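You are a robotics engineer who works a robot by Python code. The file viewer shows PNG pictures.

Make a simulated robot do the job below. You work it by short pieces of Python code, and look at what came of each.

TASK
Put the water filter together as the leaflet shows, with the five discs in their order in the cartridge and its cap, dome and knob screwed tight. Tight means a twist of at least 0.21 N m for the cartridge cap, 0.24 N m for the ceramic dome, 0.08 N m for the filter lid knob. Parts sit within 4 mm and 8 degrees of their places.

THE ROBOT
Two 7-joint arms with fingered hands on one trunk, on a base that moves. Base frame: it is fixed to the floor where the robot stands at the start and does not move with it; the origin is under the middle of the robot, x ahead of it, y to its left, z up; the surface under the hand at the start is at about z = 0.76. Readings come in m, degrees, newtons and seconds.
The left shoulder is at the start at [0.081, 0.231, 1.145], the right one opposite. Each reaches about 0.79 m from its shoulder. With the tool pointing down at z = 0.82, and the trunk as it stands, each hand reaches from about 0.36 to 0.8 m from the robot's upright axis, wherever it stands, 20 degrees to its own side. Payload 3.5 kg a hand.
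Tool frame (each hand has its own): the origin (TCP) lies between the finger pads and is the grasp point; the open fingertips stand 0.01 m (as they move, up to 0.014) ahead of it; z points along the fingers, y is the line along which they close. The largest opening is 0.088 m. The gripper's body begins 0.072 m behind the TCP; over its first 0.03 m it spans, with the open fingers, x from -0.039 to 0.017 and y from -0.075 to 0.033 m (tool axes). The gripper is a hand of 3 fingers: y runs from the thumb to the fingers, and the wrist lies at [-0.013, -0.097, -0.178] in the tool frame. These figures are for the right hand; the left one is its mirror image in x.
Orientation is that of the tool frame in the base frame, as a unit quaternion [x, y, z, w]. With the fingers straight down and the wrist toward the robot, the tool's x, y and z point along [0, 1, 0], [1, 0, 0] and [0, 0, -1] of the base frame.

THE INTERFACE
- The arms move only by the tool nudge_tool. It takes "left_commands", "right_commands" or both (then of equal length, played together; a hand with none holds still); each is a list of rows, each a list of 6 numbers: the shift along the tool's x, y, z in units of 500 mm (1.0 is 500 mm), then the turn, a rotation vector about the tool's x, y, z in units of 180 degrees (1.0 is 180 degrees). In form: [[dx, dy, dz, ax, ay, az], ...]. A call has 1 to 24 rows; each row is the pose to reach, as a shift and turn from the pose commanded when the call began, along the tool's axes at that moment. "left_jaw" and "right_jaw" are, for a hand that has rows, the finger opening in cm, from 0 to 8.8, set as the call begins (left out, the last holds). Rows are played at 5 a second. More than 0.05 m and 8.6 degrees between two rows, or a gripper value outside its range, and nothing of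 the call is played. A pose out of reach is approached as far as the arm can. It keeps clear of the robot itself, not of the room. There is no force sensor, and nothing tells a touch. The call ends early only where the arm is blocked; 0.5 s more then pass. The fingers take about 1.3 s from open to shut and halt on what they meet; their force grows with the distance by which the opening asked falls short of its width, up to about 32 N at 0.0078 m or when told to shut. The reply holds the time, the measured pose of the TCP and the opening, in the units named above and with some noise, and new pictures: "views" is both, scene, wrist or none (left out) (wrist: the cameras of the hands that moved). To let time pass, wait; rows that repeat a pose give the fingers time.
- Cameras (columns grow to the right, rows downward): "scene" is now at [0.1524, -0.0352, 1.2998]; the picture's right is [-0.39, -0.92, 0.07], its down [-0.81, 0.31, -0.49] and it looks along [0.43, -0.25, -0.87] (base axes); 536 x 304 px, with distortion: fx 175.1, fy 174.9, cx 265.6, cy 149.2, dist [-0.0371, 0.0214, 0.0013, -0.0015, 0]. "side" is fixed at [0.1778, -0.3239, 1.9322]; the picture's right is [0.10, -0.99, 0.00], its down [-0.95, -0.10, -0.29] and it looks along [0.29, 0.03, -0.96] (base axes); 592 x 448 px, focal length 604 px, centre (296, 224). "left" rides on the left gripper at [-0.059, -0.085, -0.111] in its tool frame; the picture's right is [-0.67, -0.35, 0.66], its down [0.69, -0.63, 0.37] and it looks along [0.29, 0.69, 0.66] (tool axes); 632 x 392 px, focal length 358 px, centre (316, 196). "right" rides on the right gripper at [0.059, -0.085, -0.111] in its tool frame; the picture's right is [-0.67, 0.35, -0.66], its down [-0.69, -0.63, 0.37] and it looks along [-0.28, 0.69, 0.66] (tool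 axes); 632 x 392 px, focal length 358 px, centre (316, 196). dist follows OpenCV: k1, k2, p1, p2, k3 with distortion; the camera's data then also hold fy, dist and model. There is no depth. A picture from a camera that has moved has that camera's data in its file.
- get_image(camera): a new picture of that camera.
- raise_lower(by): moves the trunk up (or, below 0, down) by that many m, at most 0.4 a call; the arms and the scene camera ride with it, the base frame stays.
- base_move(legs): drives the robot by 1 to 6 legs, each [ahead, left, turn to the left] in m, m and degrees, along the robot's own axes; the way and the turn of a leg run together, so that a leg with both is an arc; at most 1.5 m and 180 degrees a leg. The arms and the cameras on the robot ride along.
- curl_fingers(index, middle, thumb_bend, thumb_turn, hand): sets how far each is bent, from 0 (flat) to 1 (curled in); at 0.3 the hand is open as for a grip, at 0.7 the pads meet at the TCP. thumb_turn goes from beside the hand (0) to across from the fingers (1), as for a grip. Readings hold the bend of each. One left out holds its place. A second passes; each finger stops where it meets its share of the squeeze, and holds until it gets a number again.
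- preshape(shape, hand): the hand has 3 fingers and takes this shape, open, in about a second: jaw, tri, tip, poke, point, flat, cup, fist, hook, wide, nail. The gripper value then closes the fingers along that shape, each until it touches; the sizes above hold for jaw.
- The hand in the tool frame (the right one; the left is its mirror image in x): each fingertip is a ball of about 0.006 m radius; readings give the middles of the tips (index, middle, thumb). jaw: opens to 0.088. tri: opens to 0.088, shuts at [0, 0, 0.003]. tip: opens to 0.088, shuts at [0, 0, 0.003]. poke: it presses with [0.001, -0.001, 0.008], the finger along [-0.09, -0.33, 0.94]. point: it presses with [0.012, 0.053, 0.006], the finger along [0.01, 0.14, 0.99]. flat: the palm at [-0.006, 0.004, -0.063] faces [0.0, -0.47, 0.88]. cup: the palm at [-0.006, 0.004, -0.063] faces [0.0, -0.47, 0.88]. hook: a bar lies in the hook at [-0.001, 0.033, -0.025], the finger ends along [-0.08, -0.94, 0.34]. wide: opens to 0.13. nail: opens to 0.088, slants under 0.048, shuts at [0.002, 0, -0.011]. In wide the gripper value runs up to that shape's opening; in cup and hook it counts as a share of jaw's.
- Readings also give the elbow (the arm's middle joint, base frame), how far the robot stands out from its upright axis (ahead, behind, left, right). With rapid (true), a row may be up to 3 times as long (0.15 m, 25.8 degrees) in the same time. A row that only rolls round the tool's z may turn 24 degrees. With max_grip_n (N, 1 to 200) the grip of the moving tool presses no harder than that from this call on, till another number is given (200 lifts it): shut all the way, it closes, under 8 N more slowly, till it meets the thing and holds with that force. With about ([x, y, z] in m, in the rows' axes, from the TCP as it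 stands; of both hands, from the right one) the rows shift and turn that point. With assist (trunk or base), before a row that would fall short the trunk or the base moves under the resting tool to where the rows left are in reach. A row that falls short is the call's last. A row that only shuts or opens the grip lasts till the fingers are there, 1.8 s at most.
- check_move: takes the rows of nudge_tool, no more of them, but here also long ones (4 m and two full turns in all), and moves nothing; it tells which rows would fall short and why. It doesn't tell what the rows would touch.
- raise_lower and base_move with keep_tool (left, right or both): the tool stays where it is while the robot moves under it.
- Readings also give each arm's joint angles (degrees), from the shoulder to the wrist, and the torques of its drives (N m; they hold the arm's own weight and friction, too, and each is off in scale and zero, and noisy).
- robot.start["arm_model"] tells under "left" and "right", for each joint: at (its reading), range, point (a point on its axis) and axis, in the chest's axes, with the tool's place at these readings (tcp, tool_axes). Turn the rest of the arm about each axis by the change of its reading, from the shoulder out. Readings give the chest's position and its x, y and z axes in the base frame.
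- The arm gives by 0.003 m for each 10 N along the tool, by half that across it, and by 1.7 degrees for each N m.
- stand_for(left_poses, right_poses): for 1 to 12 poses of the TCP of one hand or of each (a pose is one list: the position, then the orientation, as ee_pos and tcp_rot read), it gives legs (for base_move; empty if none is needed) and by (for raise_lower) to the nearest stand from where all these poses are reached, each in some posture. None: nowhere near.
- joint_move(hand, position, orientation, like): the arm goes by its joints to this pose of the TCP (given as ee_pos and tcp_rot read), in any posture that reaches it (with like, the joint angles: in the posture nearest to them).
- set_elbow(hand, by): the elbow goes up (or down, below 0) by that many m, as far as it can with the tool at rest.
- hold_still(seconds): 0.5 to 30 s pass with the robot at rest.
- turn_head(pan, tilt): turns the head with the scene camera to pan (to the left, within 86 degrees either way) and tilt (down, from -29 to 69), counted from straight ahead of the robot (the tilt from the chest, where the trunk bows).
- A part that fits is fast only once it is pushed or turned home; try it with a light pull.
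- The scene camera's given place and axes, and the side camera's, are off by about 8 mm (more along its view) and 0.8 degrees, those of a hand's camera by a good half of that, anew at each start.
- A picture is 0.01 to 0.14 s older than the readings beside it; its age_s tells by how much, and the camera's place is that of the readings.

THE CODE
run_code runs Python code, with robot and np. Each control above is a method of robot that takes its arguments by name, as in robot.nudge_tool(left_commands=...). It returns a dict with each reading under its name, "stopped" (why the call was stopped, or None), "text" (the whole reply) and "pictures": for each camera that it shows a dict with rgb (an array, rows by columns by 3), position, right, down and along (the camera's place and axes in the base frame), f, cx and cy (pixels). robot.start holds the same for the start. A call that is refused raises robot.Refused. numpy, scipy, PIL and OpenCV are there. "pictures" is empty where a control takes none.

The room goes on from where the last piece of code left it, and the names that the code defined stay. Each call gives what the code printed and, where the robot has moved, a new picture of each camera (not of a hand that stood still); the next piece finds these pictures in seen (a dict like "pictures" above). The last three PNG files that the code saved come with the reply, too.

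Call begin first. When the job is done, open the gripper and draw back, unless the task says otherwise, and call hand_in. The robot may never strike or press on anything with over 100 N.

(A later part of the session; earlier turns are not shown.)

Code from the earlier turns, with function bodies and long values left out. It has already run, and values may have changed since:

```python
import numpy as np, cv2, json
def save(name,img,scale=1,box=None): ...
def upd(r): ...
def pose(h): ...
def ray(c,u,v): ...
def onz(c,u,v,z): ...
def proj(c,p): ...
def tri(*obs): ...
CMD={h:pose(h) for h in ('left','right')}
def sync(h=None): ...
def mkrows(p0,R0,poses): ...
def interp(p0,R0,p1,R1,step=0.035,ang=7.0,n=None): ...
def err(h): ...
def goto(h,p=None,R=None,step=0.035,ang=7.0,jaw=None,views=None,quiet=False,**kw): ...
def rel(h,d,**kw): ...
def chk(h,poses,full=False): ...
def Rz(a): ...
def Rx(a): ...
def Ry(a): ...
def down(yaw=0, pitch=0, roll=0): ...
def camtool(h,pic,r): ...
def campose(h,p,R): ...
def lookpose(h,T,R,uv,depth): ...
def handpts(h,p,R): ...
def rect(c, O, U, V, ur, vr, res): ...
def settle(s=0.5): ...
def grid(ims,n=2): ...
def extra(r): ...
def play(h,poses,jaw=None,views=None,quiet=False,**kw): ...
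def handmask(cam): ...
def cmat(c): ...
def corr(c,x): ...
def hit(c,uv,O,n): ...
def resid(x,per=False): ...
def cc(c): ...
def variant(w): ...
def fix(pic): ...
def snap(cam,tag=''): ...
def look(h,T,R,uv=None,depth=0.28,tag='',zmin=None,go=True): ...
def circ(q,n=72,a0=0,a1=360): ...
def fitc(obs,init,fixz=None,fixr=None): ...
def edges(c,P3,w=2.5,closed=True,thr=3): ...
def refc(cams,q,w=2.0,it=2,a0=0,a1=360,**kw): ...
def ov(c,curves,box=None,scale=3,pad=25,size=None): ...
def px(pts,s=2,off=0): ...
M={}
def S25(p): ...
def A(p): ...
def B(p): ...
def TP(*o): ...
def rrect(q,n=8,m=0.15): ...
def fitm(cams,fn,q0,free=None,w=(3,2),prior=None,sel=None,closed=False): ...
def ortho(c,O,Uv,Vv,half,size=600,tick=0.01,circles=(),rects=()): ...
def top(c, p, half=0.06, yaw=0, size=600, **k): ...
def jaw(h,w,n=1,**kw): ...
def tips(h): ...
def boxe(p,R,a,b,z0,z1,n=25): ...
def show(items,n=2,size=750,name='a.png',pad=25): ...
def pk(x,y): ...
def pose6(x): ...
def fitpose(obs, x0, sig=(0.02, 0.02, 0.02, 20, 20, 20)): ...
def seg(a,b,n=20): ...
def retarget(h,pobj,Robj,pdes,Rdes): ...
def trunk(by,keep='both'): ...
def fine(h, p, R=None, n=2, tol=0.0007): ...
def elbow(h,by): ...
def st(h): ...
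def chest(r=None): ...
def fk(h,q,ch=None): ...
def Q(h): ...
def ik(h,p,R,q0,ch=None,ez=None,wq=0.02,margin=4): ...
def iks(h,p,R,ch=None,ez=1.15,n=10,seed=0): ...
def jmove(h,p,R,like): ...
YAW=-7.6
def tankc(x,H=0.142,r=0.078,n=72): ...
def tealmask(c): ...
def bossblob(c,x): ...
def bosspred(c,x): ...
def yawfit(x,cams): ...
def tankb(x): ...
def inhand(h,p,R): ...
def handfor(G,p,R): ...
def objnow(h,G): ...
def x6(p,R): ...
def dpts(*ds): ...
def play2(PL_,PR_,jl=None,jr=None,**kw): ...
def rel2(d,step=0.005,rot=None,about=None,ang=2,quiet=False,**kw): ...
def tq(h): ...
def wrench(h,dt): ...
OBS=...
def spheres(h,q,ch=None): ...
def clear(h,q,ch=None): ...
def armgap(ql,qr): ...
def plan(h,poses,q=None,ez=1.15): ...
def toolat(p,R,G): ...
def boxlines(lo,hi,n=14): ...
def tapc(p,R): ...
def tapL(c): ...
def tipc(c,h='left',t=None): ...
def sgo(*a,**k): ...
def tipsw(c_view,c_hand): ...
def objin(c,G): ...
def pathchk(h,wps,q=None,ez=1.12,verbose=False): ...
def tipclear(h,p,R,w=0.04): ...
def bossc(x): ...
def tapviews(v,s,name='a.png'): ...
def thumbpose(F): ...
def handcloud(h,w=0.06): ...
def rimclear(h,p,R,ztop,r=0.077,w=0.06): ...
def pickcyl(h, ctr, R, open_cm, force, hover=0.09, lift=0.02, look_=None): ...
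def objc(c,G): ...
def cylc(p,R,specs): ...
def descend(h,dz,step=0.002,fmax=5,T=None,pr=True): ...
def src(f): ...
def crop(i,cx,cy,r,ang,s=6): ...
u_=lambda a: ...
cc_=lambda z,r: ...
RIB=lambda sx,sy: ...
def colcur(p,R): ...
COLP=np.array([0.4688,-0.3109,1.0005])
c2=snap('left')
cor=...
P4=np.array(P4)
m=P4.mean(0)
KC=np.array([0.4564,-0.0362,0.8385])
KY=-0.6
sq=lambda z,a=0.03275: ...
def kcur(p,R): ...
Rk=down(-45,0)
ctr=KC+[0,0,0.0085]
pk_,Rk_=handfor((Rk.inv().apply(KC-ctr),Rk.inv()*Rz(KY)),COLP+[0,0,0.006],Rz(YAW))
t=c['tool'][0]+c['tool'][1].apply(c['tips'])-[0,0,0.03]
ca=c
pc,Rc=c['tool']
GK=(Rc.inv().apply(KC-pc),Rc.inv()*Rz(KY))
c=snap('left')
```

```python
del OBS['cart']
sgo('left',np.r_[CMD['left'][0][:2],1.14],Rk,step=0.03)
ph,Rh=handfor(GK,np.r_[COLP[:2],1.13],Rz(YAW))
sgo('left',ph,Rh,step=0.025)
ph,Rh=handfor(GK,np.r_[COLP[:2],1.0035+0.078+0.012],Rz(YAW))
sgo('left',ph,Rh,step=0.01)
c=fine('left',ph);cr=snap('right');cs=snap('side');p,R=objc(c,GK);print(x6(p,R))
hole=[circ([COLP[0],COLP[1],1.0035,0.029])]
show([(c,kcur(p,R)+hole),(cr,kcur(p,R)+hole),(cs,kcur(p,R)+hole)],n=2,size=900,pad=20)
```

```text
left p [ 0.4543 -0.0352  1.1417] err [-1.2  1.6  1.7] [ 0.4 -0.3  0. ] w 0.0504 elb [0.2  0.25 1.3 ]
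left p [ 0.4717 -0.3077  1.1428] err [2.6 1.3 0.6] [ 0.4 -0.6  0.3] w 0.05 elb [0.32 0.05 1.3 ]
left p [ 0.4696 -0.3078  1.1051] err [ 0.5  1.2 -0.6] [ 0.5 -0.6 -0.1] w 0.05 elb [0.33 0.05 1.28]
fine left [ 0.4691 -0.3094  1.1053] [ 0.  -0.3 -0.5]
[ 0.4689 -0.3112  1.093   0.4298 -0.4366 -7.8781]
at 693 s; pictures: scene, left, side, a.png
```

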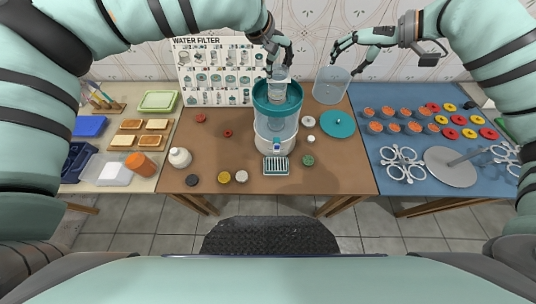

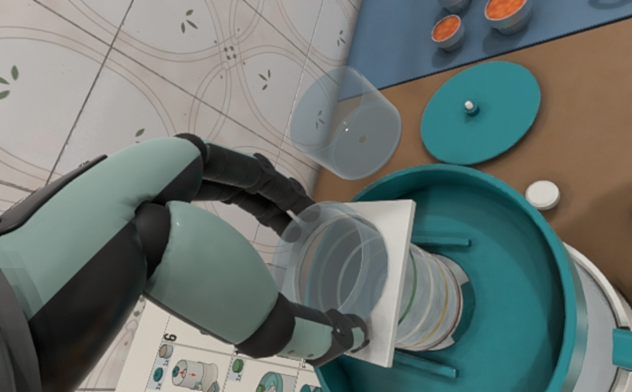

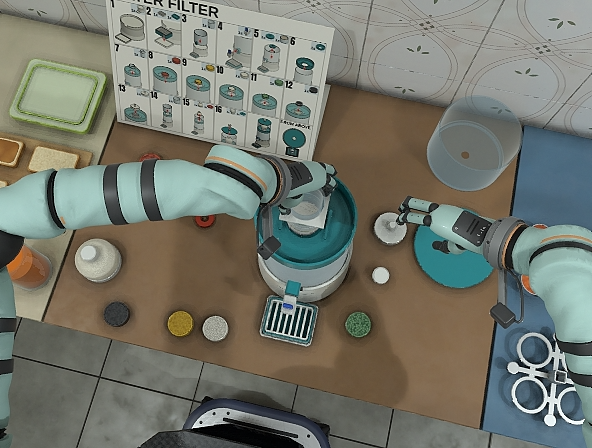

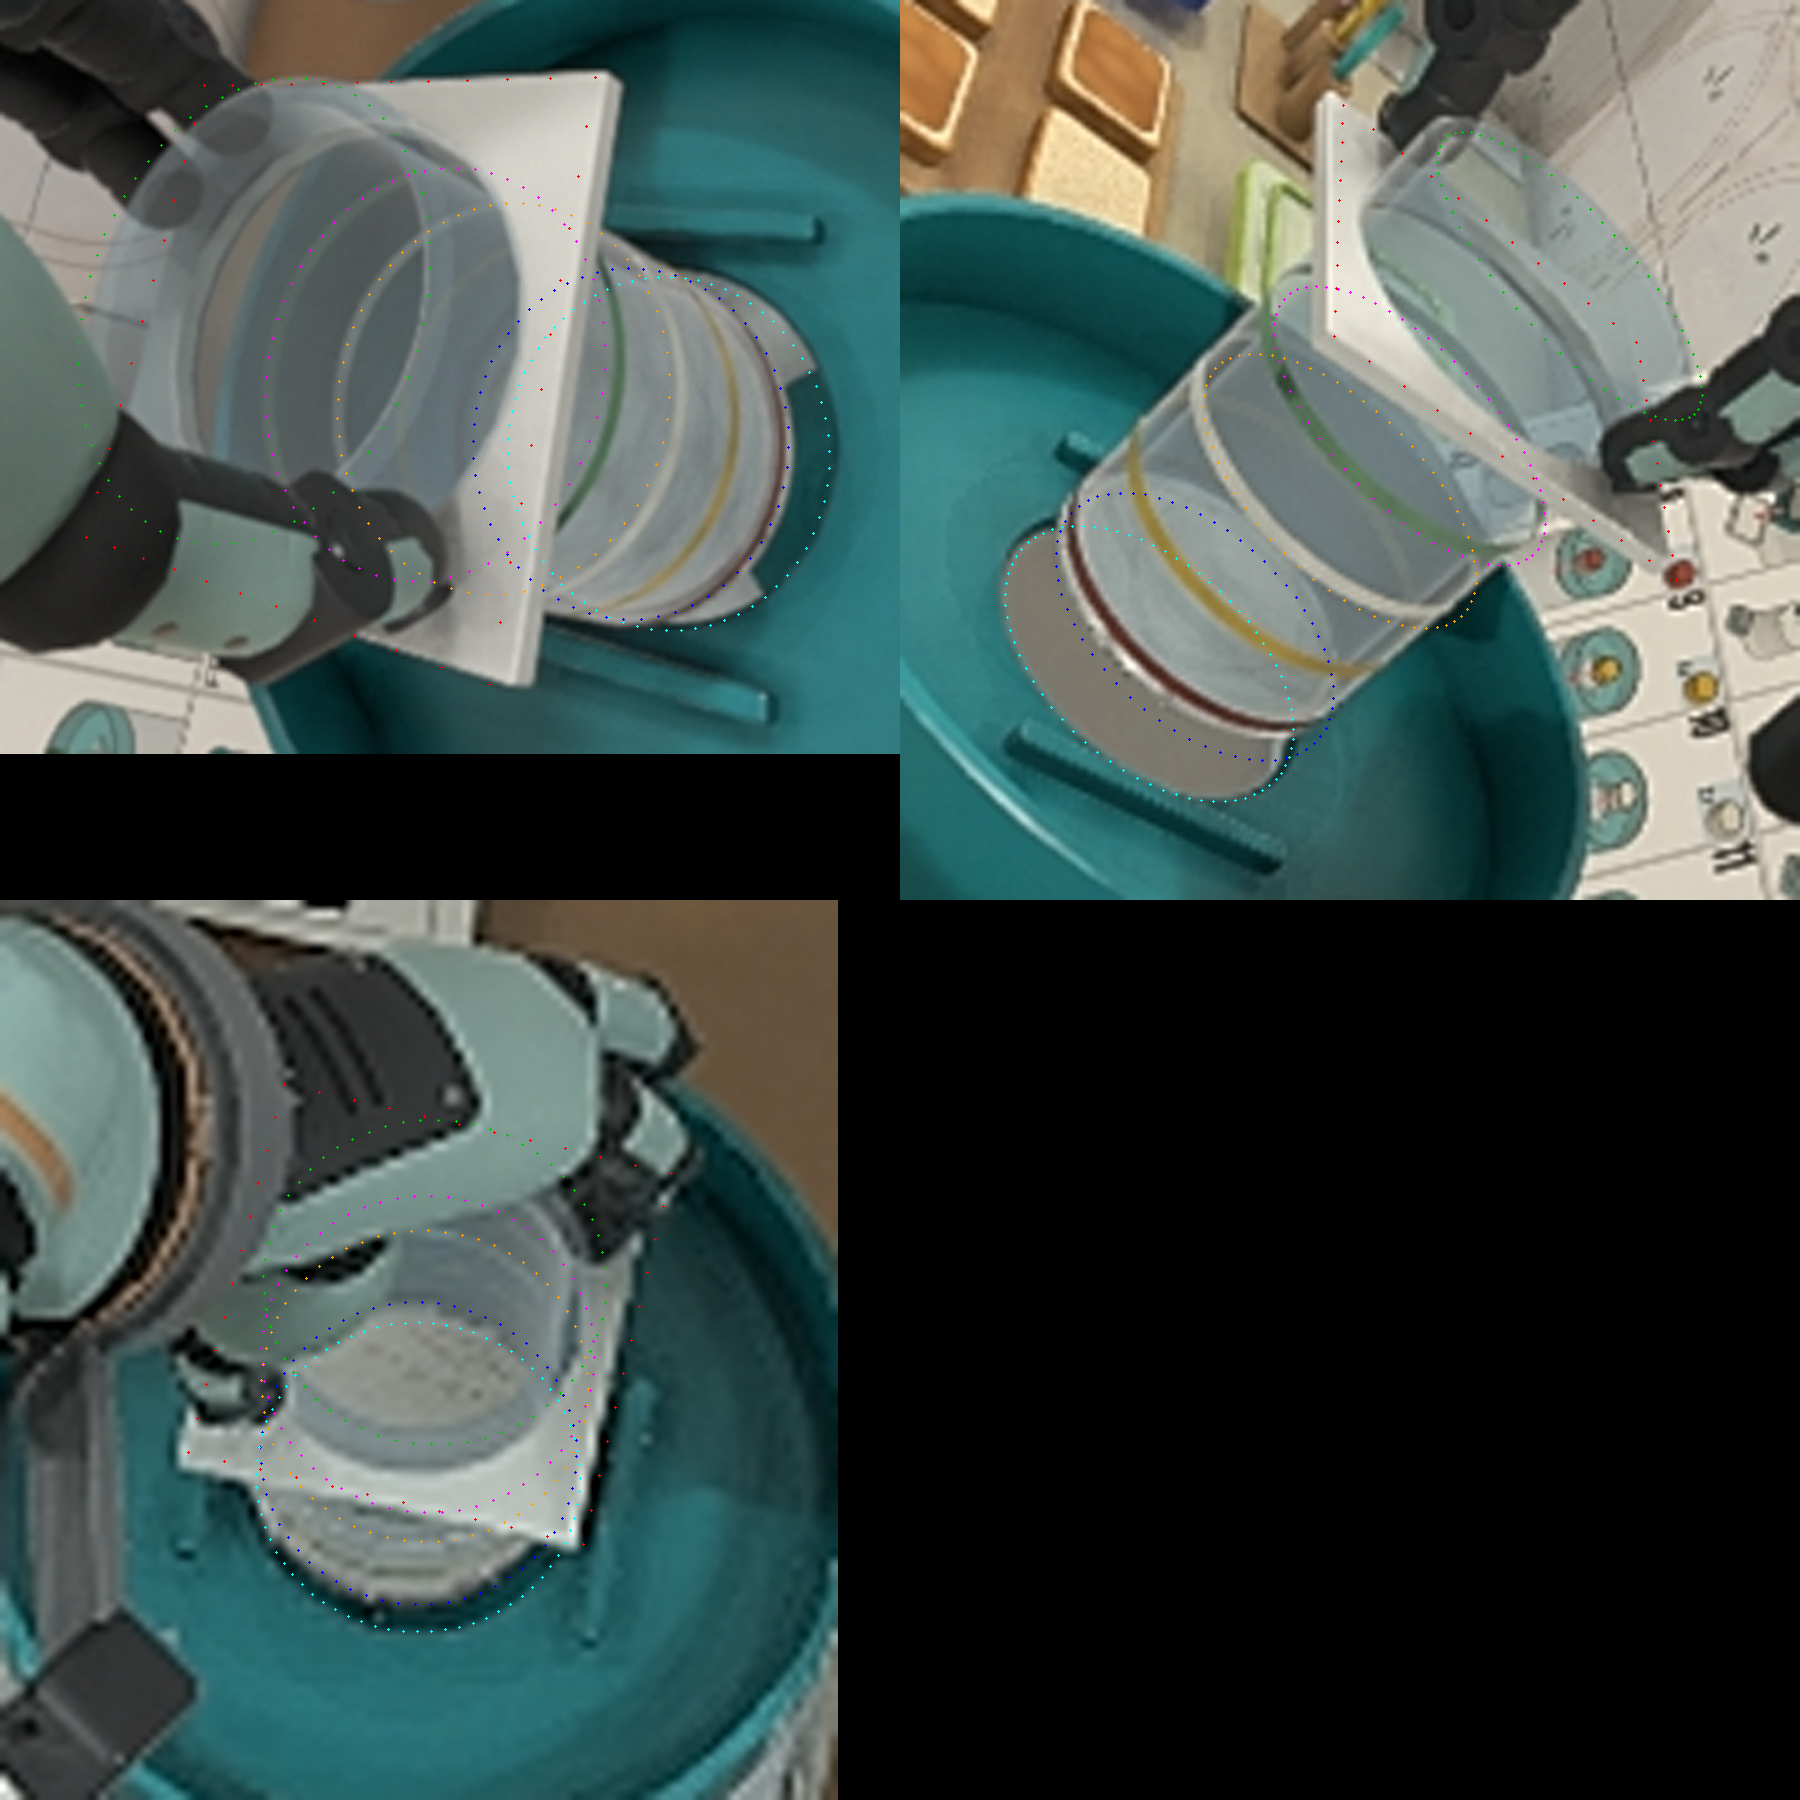

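```python
rel('left',[0.0002,-0.0016,-0.006],step=0.004);settle()
T0=tq('left')
hit=descend('left',0.018,0.003,3,T0);print(hit)
settle();c=snap('left');cr=snap('right');cs=snap('side');p,R=objc(c,GK);print(x6(p,R))
show([(c,kcur(p,R)[:1]+hole),(cr,kcur(p,R)[:1]+hole),(cs,kcur(p,R)[:1]+hole)],n=3,size=640,pad=20)
```

```text
left p [ 0.4692 -0.3106  1.0993] err [-0.2  1.5 -0.5] [ 0.3 -0.5 -0.1] w 0.05 elb [0.33 0.05 1.27]
1.0968 [-1.1  1.2 -1.2] [0.1 1.3 0.7]
1.0938 [0.3 1.6 0.9] [-1.7  1.6  0.3]
1.0908 [-0.6  1.9  1. ] [-0.3  0.1  0.2]
1.0878 [0.  0.8 1.6] [ 0.4 -0.1  0.3]
1.0848 [-0.3  0.1  2.2] [-0.9  0.9  0.9]
1.0818 [-1.1  1.4 -0.6] [-1.9  2.4  0.5]
False
[ 0.4684 -0.3122  1.0697  0.4226 -0.3682 -7.7545]
at 698 s; pictures: scene, left, side, a.png
```

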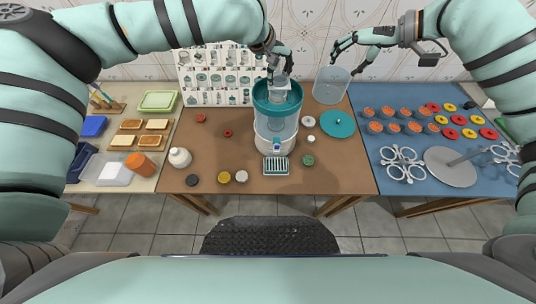

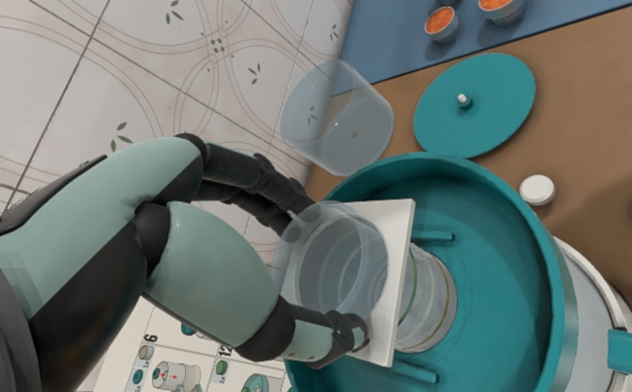

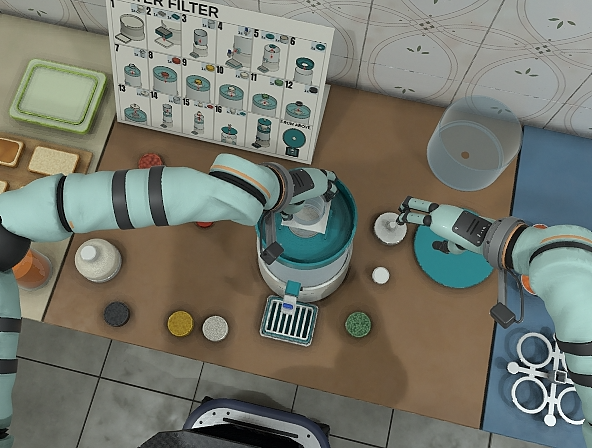

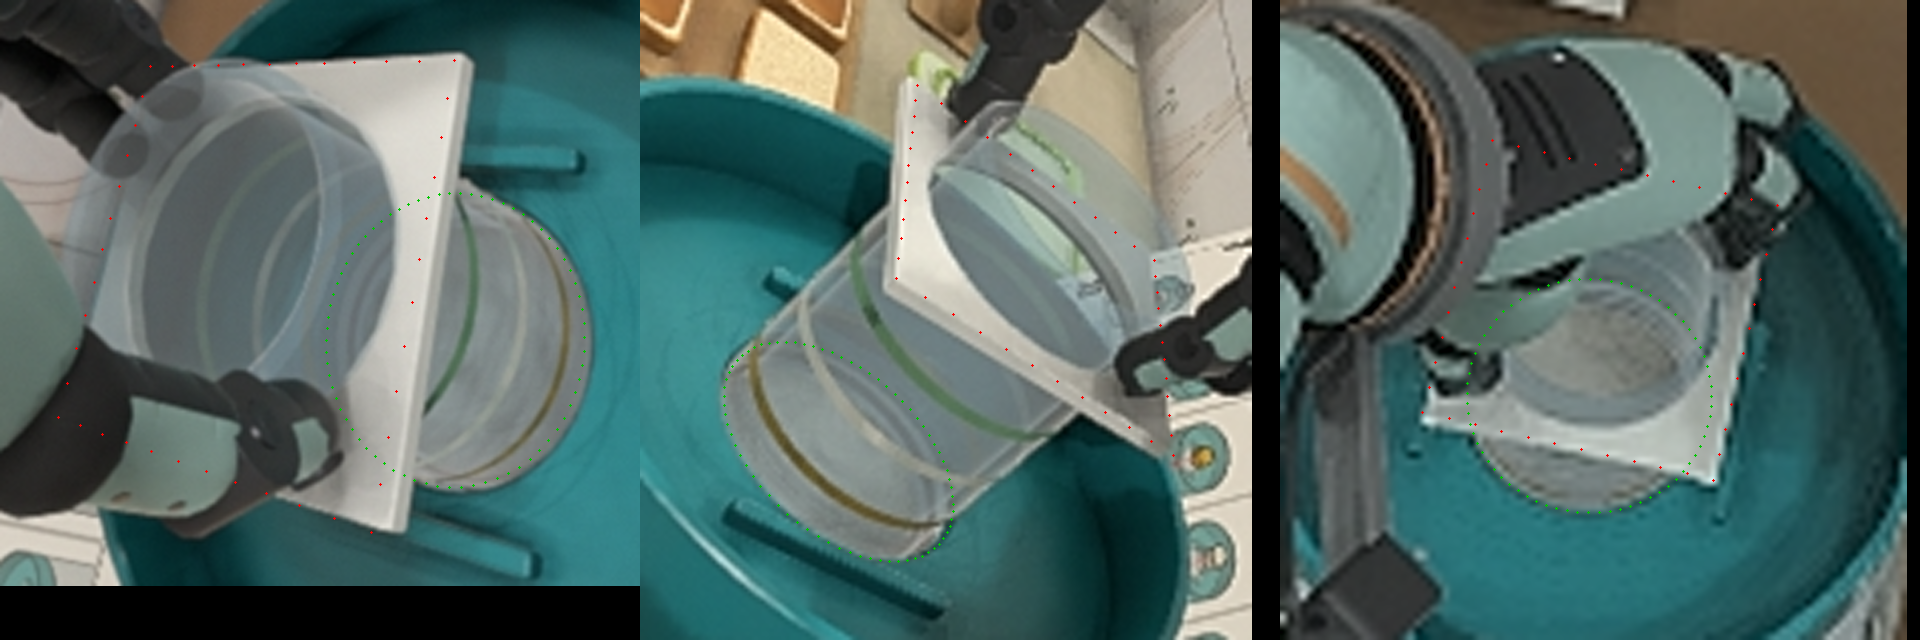

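```python
rel('left',[0.0008,0,0],quiet=True)
hit=descend('left',0.054,0.006,4,T0);print(hit)
settle();c=snap('left');cr=snap('right');cs=snap('side');p,R=objc(c,GK);print(x6(p,R))
show([(c,kcur(p,R)[:1]+hole,None,'no'),(cr,kcur(p,R)[:1]+hole,None,'no'),(cs,kcur(p,R)[:1]+hole,None,'no')],n=3,size=640,pad=20)
```

```text
1.0758 [-0.1  2.2  1.2] [-0.3  0.4  0.9]
1.0698 [0.1 1.8 0.5] [-0.5  0.8  0.1]
1.0638 [-0.7  2.3 -0. ] [1.9 0.2 0.4]
1.0578 [0.1 2.5 0.6] [0.4 0.7 0.6]
1.0518 [-1.8  2.4  0.2] [0.6 0.9 0.7]
1.0458 [-0.4  1.4  1. ] [ 1.7 -0.3  0. ]
1.0398 [ 0.1  0.5 -0.5] [ 0.9  0.4 -0.1]
1.0338 [-0.8  2.2 -0.5] [1.3 0.2 0.7]
1.0278 [ 0.7  0.9 -0.5] [0.6 0.7 0.4]
False
[ 0.4708 -0.3123  1.0156  0.3698 -0.4927 -7.7552]
at 704 s; pictures: scene, left, side, a.png
```

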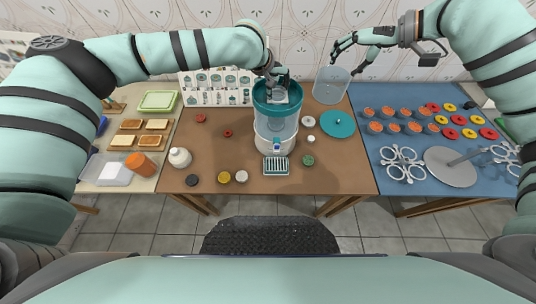

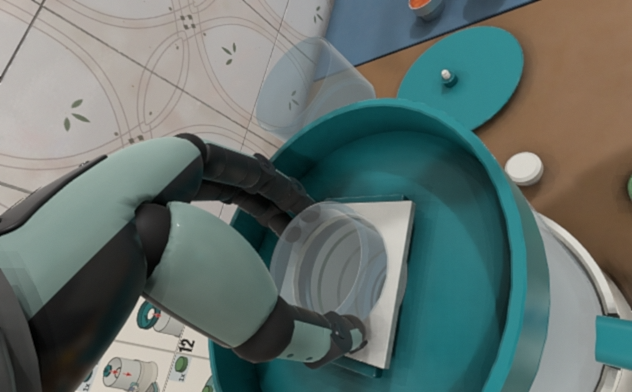

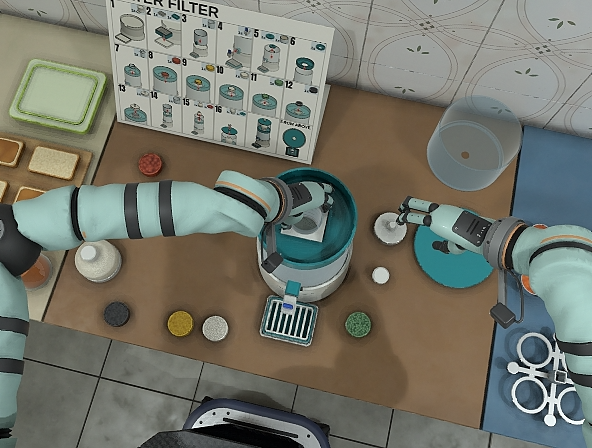

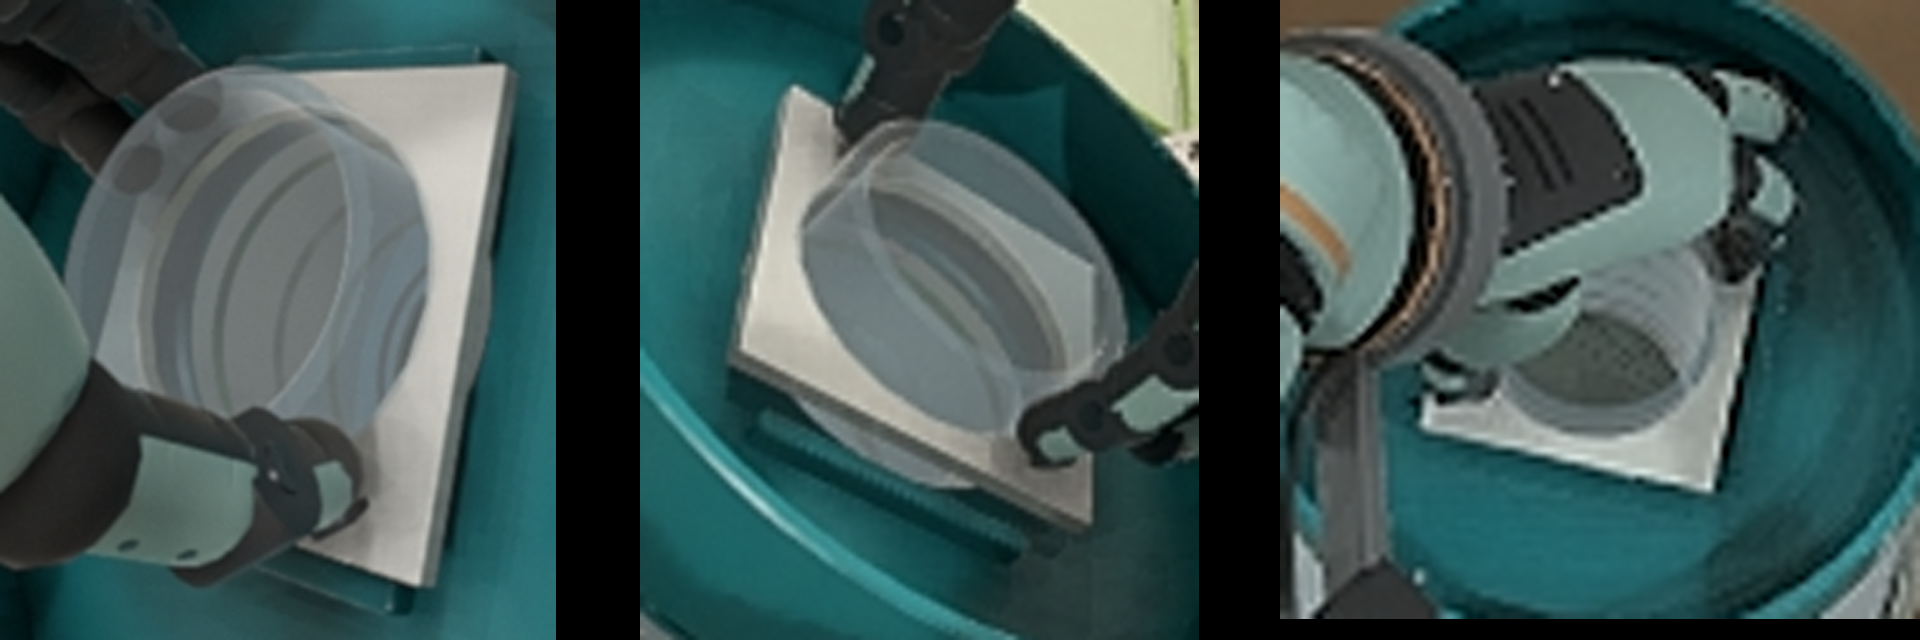

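```python
rel('left',[-0.0007,0,0],quiet=True)
hit=descend('left',0.014,0.002,4,T0);print(hit)
settle();c=snap('left');cr=snap('right');cs=snap('side');p,R=objc(c,GK);print(x6(p,R))
show([(c,kcur(p,R)[:1]+hole,None,'no'),(cr,kcur(p,R)[:1]+hole,None,'no'),(cs,kcur(p,R)[:1]+hole,None,'no')],n=3,size=640,pad=20)
```

```text
1.0258 [ 0.1  1.7 -0.2] [1.5 0.6 0.7]
1.0238 [-0.4  2.2 -0.2] [1.4 0.7 0. ]
1.0218 [ 0.4  0.4 -0.2] [-0.2  1.5  0.3]
1.0198 [ 0.6  0.8 -0.4] [0.5 1.2 1.4]
1.0178 [1.8 1.3 1.3] [0.3 1.1 3.2]
1.0158 [-0.4  2.2  2.2] [0.5 0.3 4.5]
True
[ 0.4693 -0.3126  1.0059  0.1527 -0.4478 -7.6994]
at 708 s; pictures: scene, left, side, a.png
```

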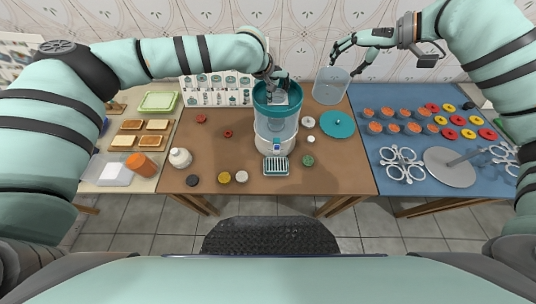

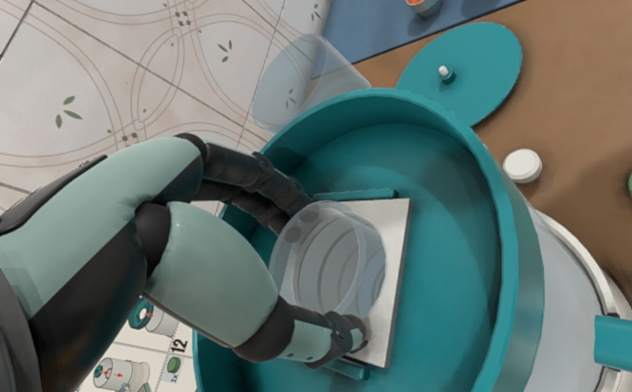

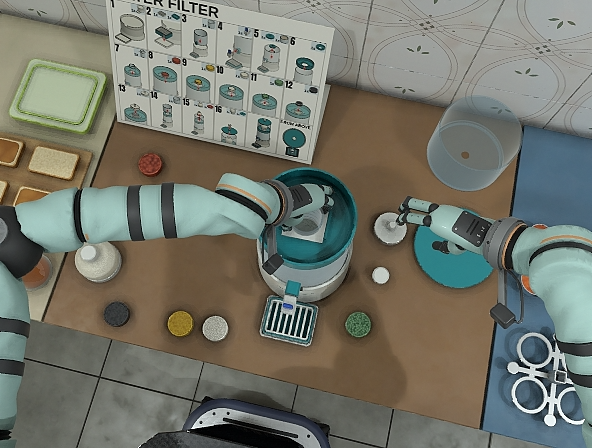

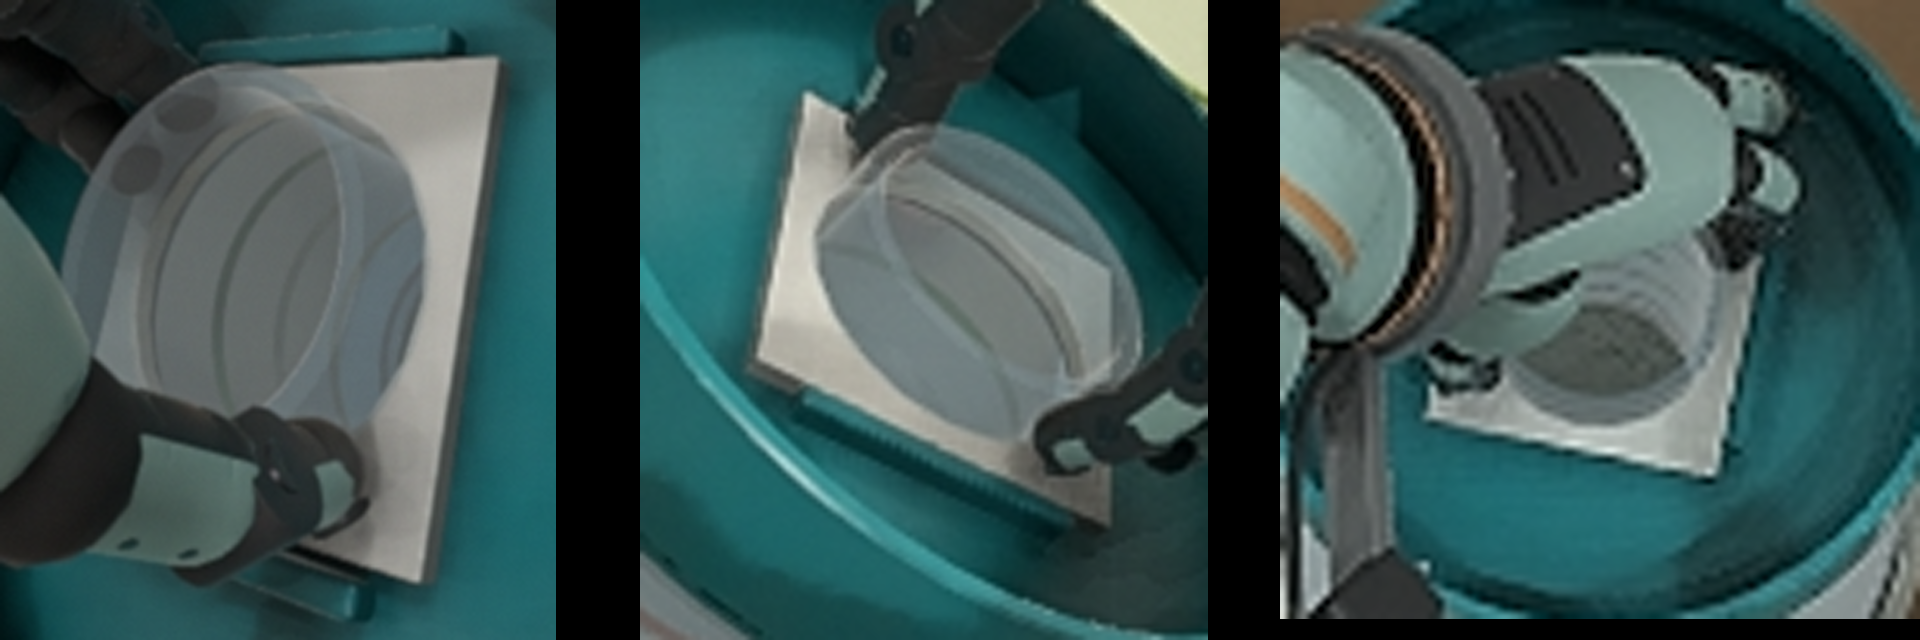

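```python
rel('left',[0,0,0.002],quiet=True)
jaw('left',7.0,n=3)
rel('left',[0,0,0.03],step=0.01,quiet=True);rel('left',[0,0,0.03],step=0.015);settle();ca=snap('left')
sgo('left',[0.47,-0.10,1.09],down(-45,0));settle()
cr=snap('right');cs=snap('side')
KP=np.array([0.4690,-0.3112,1.0068])
show([(ca,kcur(KP,Rz(YAW))[:2]),(cr,kcur(KP,Rz(YAW))[:2]),(cs,kcur(KP,Rz(YAW))[:2])],n=2,size=900,pad=12)
```

```text
left p [ 0.4679 -0.3101  1.0792] err [-1.6  2.   1.4] [ 0.4 -0.5 -0.1] w 0.0688 elb [0.33 0.05 1.26]
left p [ 0.4696 -0.0998  1.0902] err [-0.4  0.2  0.2] [ 0.2 -0.4  0. ] w 0.0688 elb [0.25 0.22 1.28]
at 717 s; pictures: scene, left, side, a.png
```

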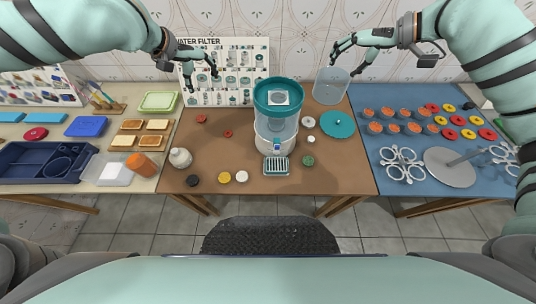

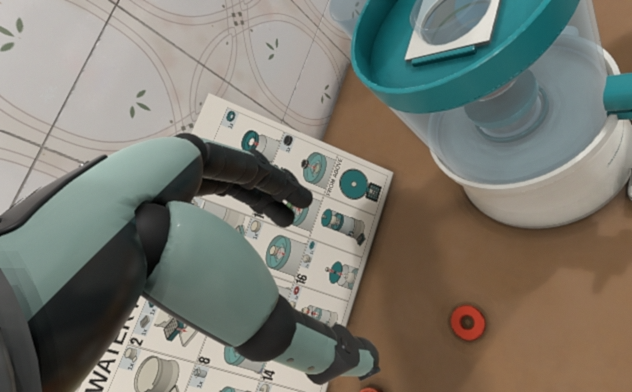

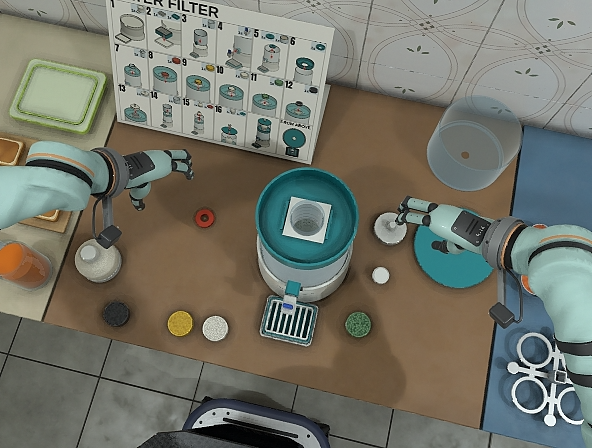

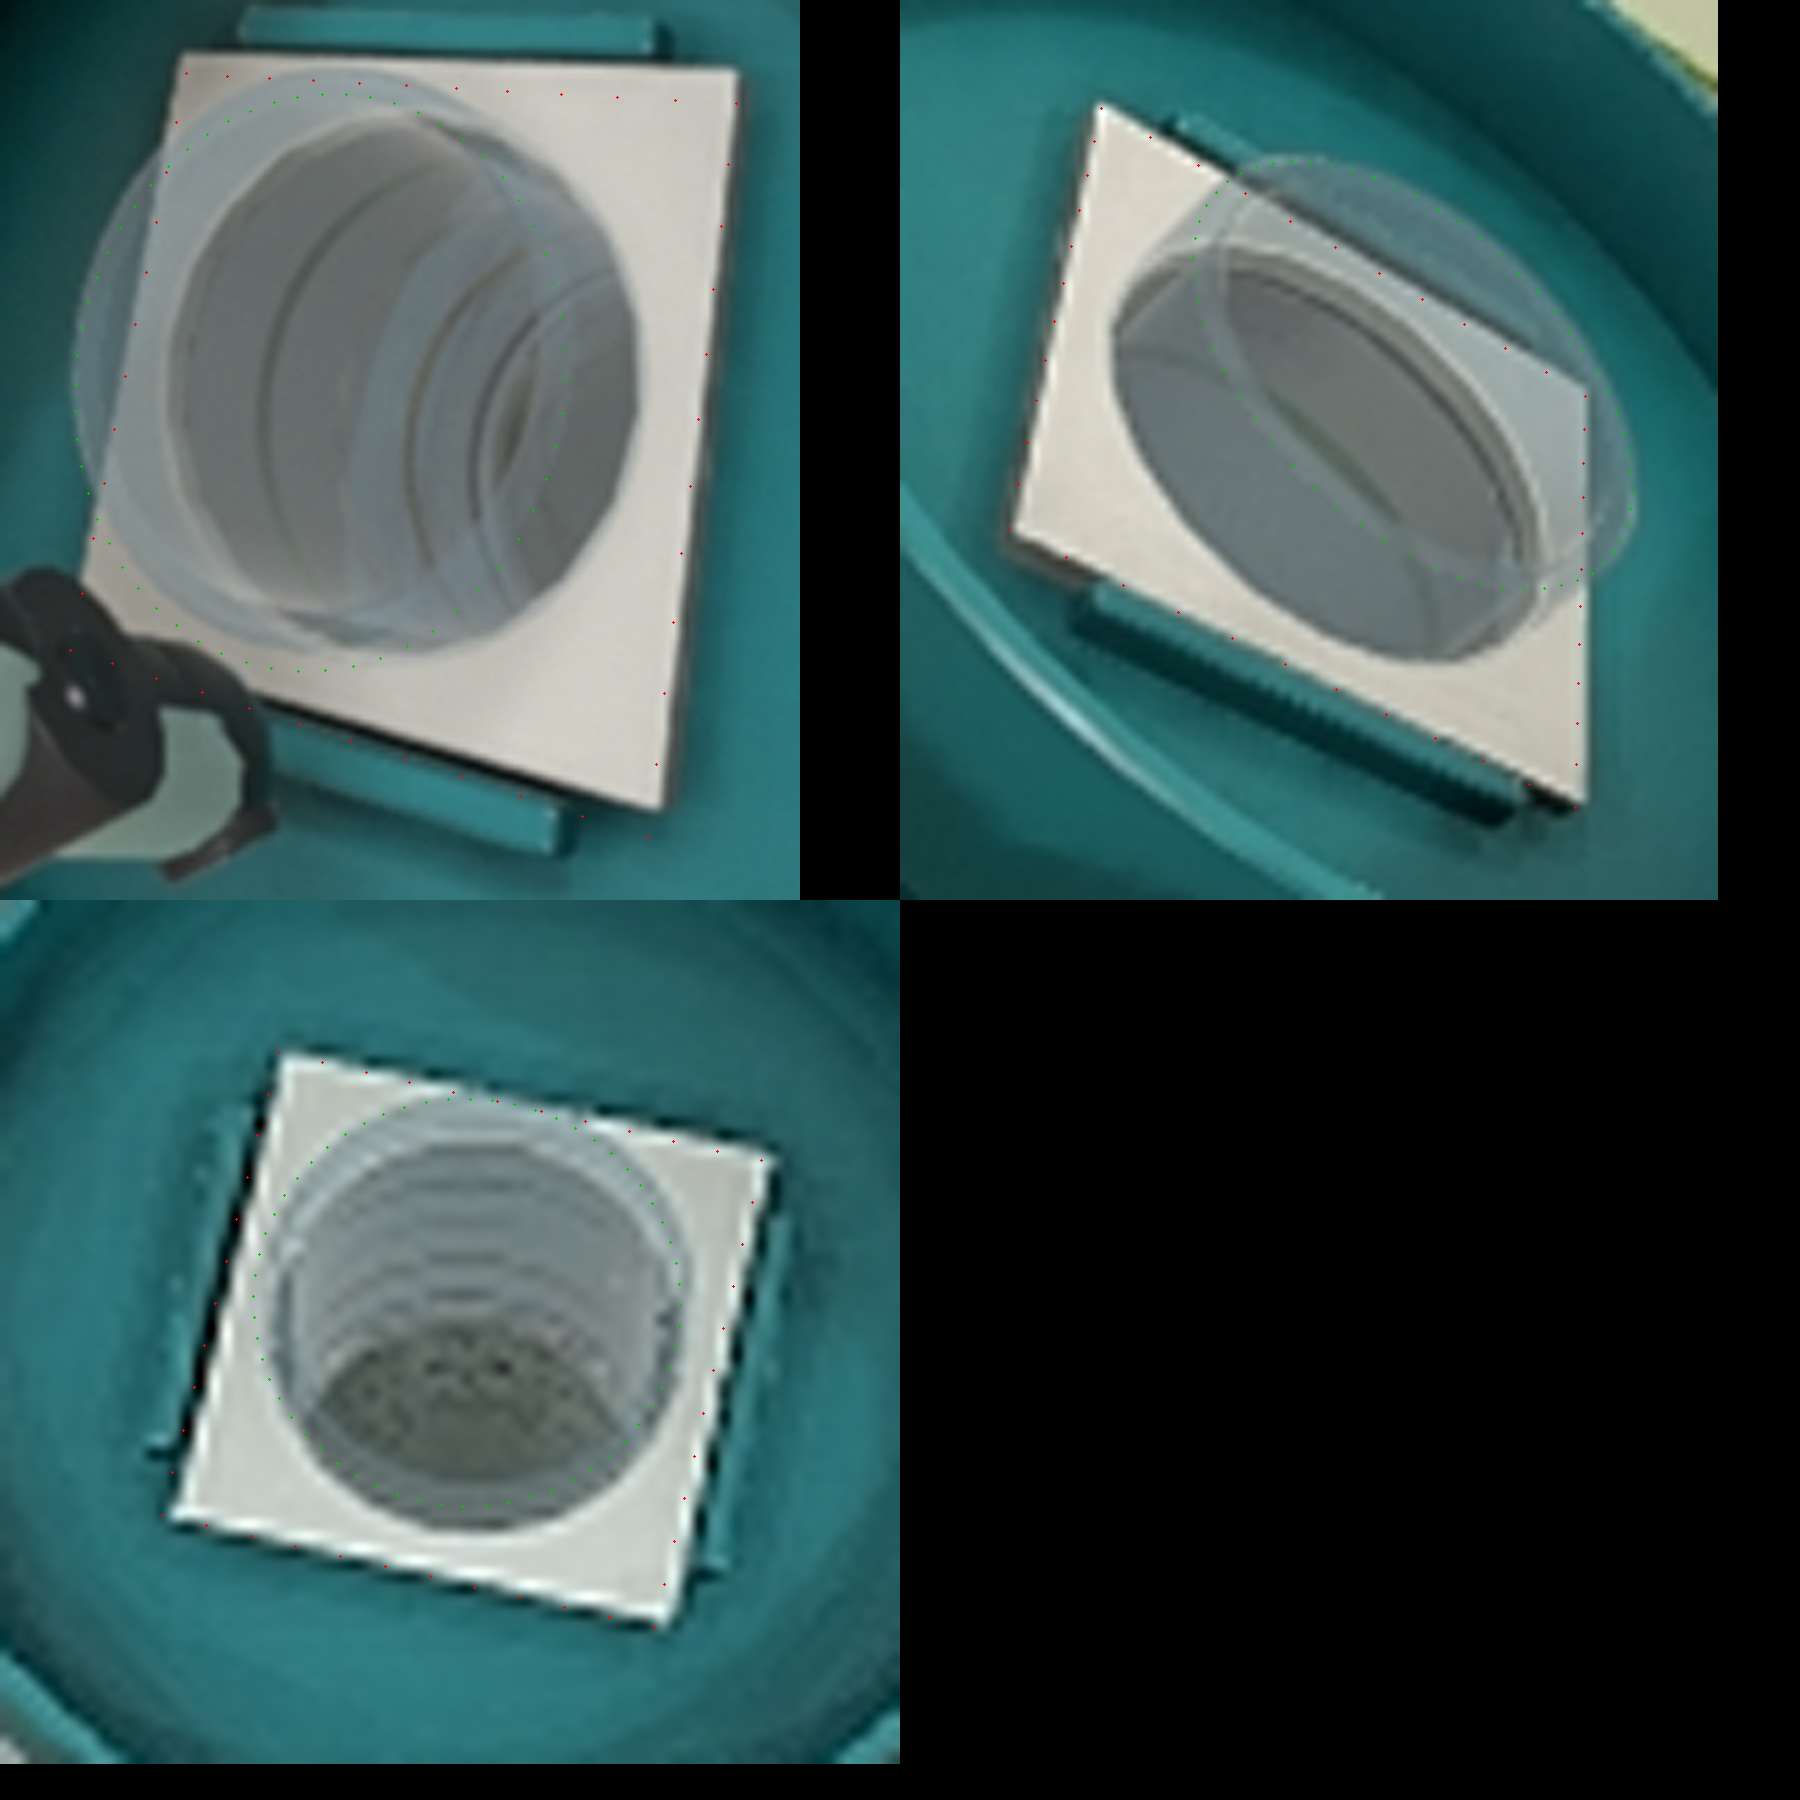

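```python
KP=np.array([0.4690,-0.3127,1.0068]);NECK=np.r_[KP[:2],1.0223];cs_k=cs;cr_k=cr
Rd=down(-60,0);D=M['red']
ctr=np.array([D[0],D[1],0.771])
pathchk('left',[(ctr+[0,0,0.12],Rd),(ctr,Rd),(ctr+[0,0,0.1],Rd),([0.55,-0.1,1.08],Rd),(NECK+[0,0,0.05],Rd),(NECK,Rd)],ez=1.25)
sgo('left',ctr+[-0.01,0,0.14],Rd,jaw=6.6);settle();ca=snap('left')
pg,c=pickcyl('left',ctr,Rd,6.6,6,hover=0.06);cs=snap('side')
dc=lambda D,h=0.016:[circ(D),circ([D[0],D[1],D[2]-h,D[3]])]
show([(ca,dc(D)),(c,dc(D)),(c2,dc(D)),(cs,dc(D))],n=2,size=700,pad=12)
```

```text
left max err 35.4 j4 11 105 min clear (0.036, 'table', 16) end [ 91.  37. -83.  88.  95. -52.  35.]
left p [0.6202 0.0212 0.9144] err [1.6 1.5 3.4] [-0.  -0.4  0. ] w 0.0668 elb [0.29 0.12 1.15]
NOTE ['left hand out of reach, approached as far as the arm can: row 3 (row 3: the arm is stretched; short by 0.018 m and 0.0 degrees)']
STOPPED None
left p [0.6254 0.0223 0.8707] err [0. 0. 0.] [0. 0. 0.] w 0.0668 elb [0.31 0.07 1.14]
[ 67.9  33.5 -52.   11.9 131.7 -72.4 -59.3]
Traceback (most recent call last):
  File "code133", line 6, in <module>
    pg,c=pickcyl('left',ctr,Rd,6.6,6,hover=0.06);cs=snap('side')
         ~~~~~~~^^^^^^^^^^^^^^^^^^^^^^^^^^^^^^^^
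  File "code87", line 6, in pickcyl
    sgo(h,p+[0,0,hover],R,jaw=open_cm,cmin=0)
    ~~~^^^^^^^^^^^^^^^^^^^^^^^^^^^^^^^^^^^^^^
  File "code67", line 4, in sgo
    if not _sgo(*a,**k): raise RuntimeError('move fell short')
                         ^^^^^^^^^^^^^^^^^^^^^^^^^^^^^^^^^^^^^
RuntimeError: move fell short
at 723 s; pictures: scene, left, side
```

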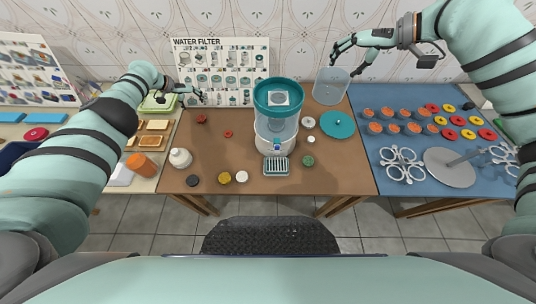

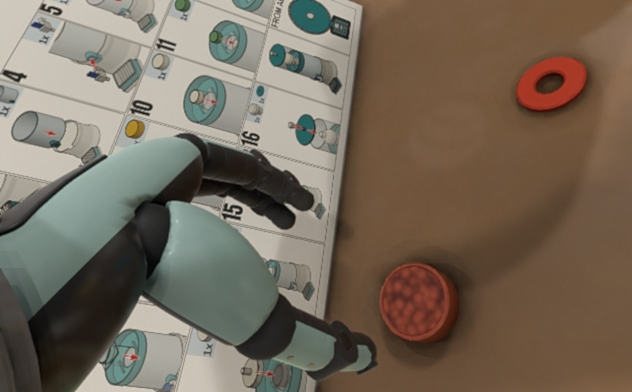

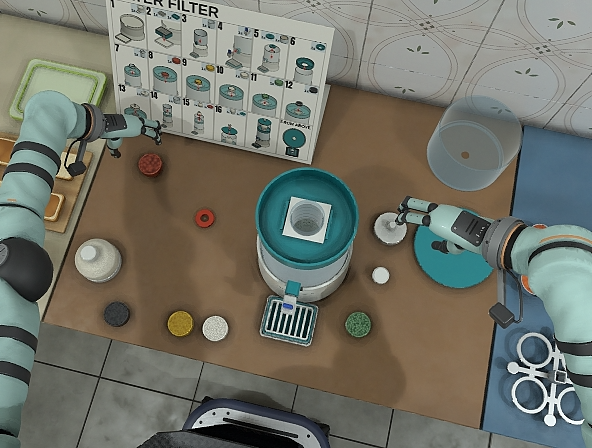

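```python
Rd=down(-40,0)
sgo('left',[0.60,0.02,0.90],Rd)
trunk(-0.09);st('left');st('right');print(Q('left'),Q('right'))
def gate(h,wps,ez=1.2):
    p0,R0=CMD[h];q=Q(h);worst=0;j=[]
    for p,R in wps:
        for pp,RR in interp(p0,R0,np.array(p,float),R,0.04,12):
            q,e,el=ik(h,pp,RR,q,ez=ez);worst=max(worst,e);j.append(q[3])
        p0,R0=np.array(p,float),R
    print(h,'gate err',round(worst,1),'j4',round(min(j)),round(max(j)),'end',q.round(0))
    if worst>2 or max(j)>139.5 or min(j)<20: raise RuntimeError('path not good')
gate('left',[(ctr+[0,0,0.12],Rd),(ctr,Rd),(ctr+[0,0,0.1],Rd),([0.55,-0.1,1.08],Rd),(NECK+[0,0,0.05],Rd),(NECK,Rd)])
pg,c=pickcyl('left',ctr,Rd,6.6,6,hover=0.07);cs=snap('side')
dc=lambda D,h=0.016:[circ(D),circ([D[0],D[1],D[2]-h,D[3]])]
show([(ca,dc(D)),(c,dc(D)),(c2,dc(D)),(cs,dc(D))],n=2,size=700,pad=12)
```

```text
left p [0.5966 0.0204 0.903 ] err [-3.4  0.4  3. ] [0.6 0.  0.2] w 0.0668 elb [0.27 0.18 1.17]
[] None [-0.0258, -0.221, 1.1282] [-0.205, 0.249] [0.672, 0.248, 0.539, 0.557]
left p [0.5974 0.0196 0.9026] err [-2.6 -0.4  2.6] [ 0.5  0.1 -0.1] w 0.0668 elb [0.28 0.22 1.13]
right p [ 0.4299 -0.4723  1.1315] err [-0.1 -2.3  1.5] [-0.2 -0.  -0.2] w 0.0497 elb [ 0.15 -0.73  1.11]
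[ 76.6  73.7 -73.4  82.6 113.  -49.2   1.7] [ 63.5  71.2 -19.3 103.1 135.5 -81.2   1.5]
left gate err 0.1 j4 58 100 end [104.  42. -75.  99.  93. -77.  75.]
left p [0.6243 0.0203 0.8469] err [-4.3  0.6  3.1] [ 0.3 -0.  -0.2] w 0.0668 elb [0.3  0.19 1.1 ]
left p [0.6247 0.0199 0.8064] err [-3.9  0.2  2.6] [ 0.3 -0.  -0.2] w 0.0668 elb [0.3  0.18 1.07]
fine left [0.6279 0.0198 0.8048] [-0.7  0.   1. ]
at 731 s; pictures: scene, left, side, a.png
```

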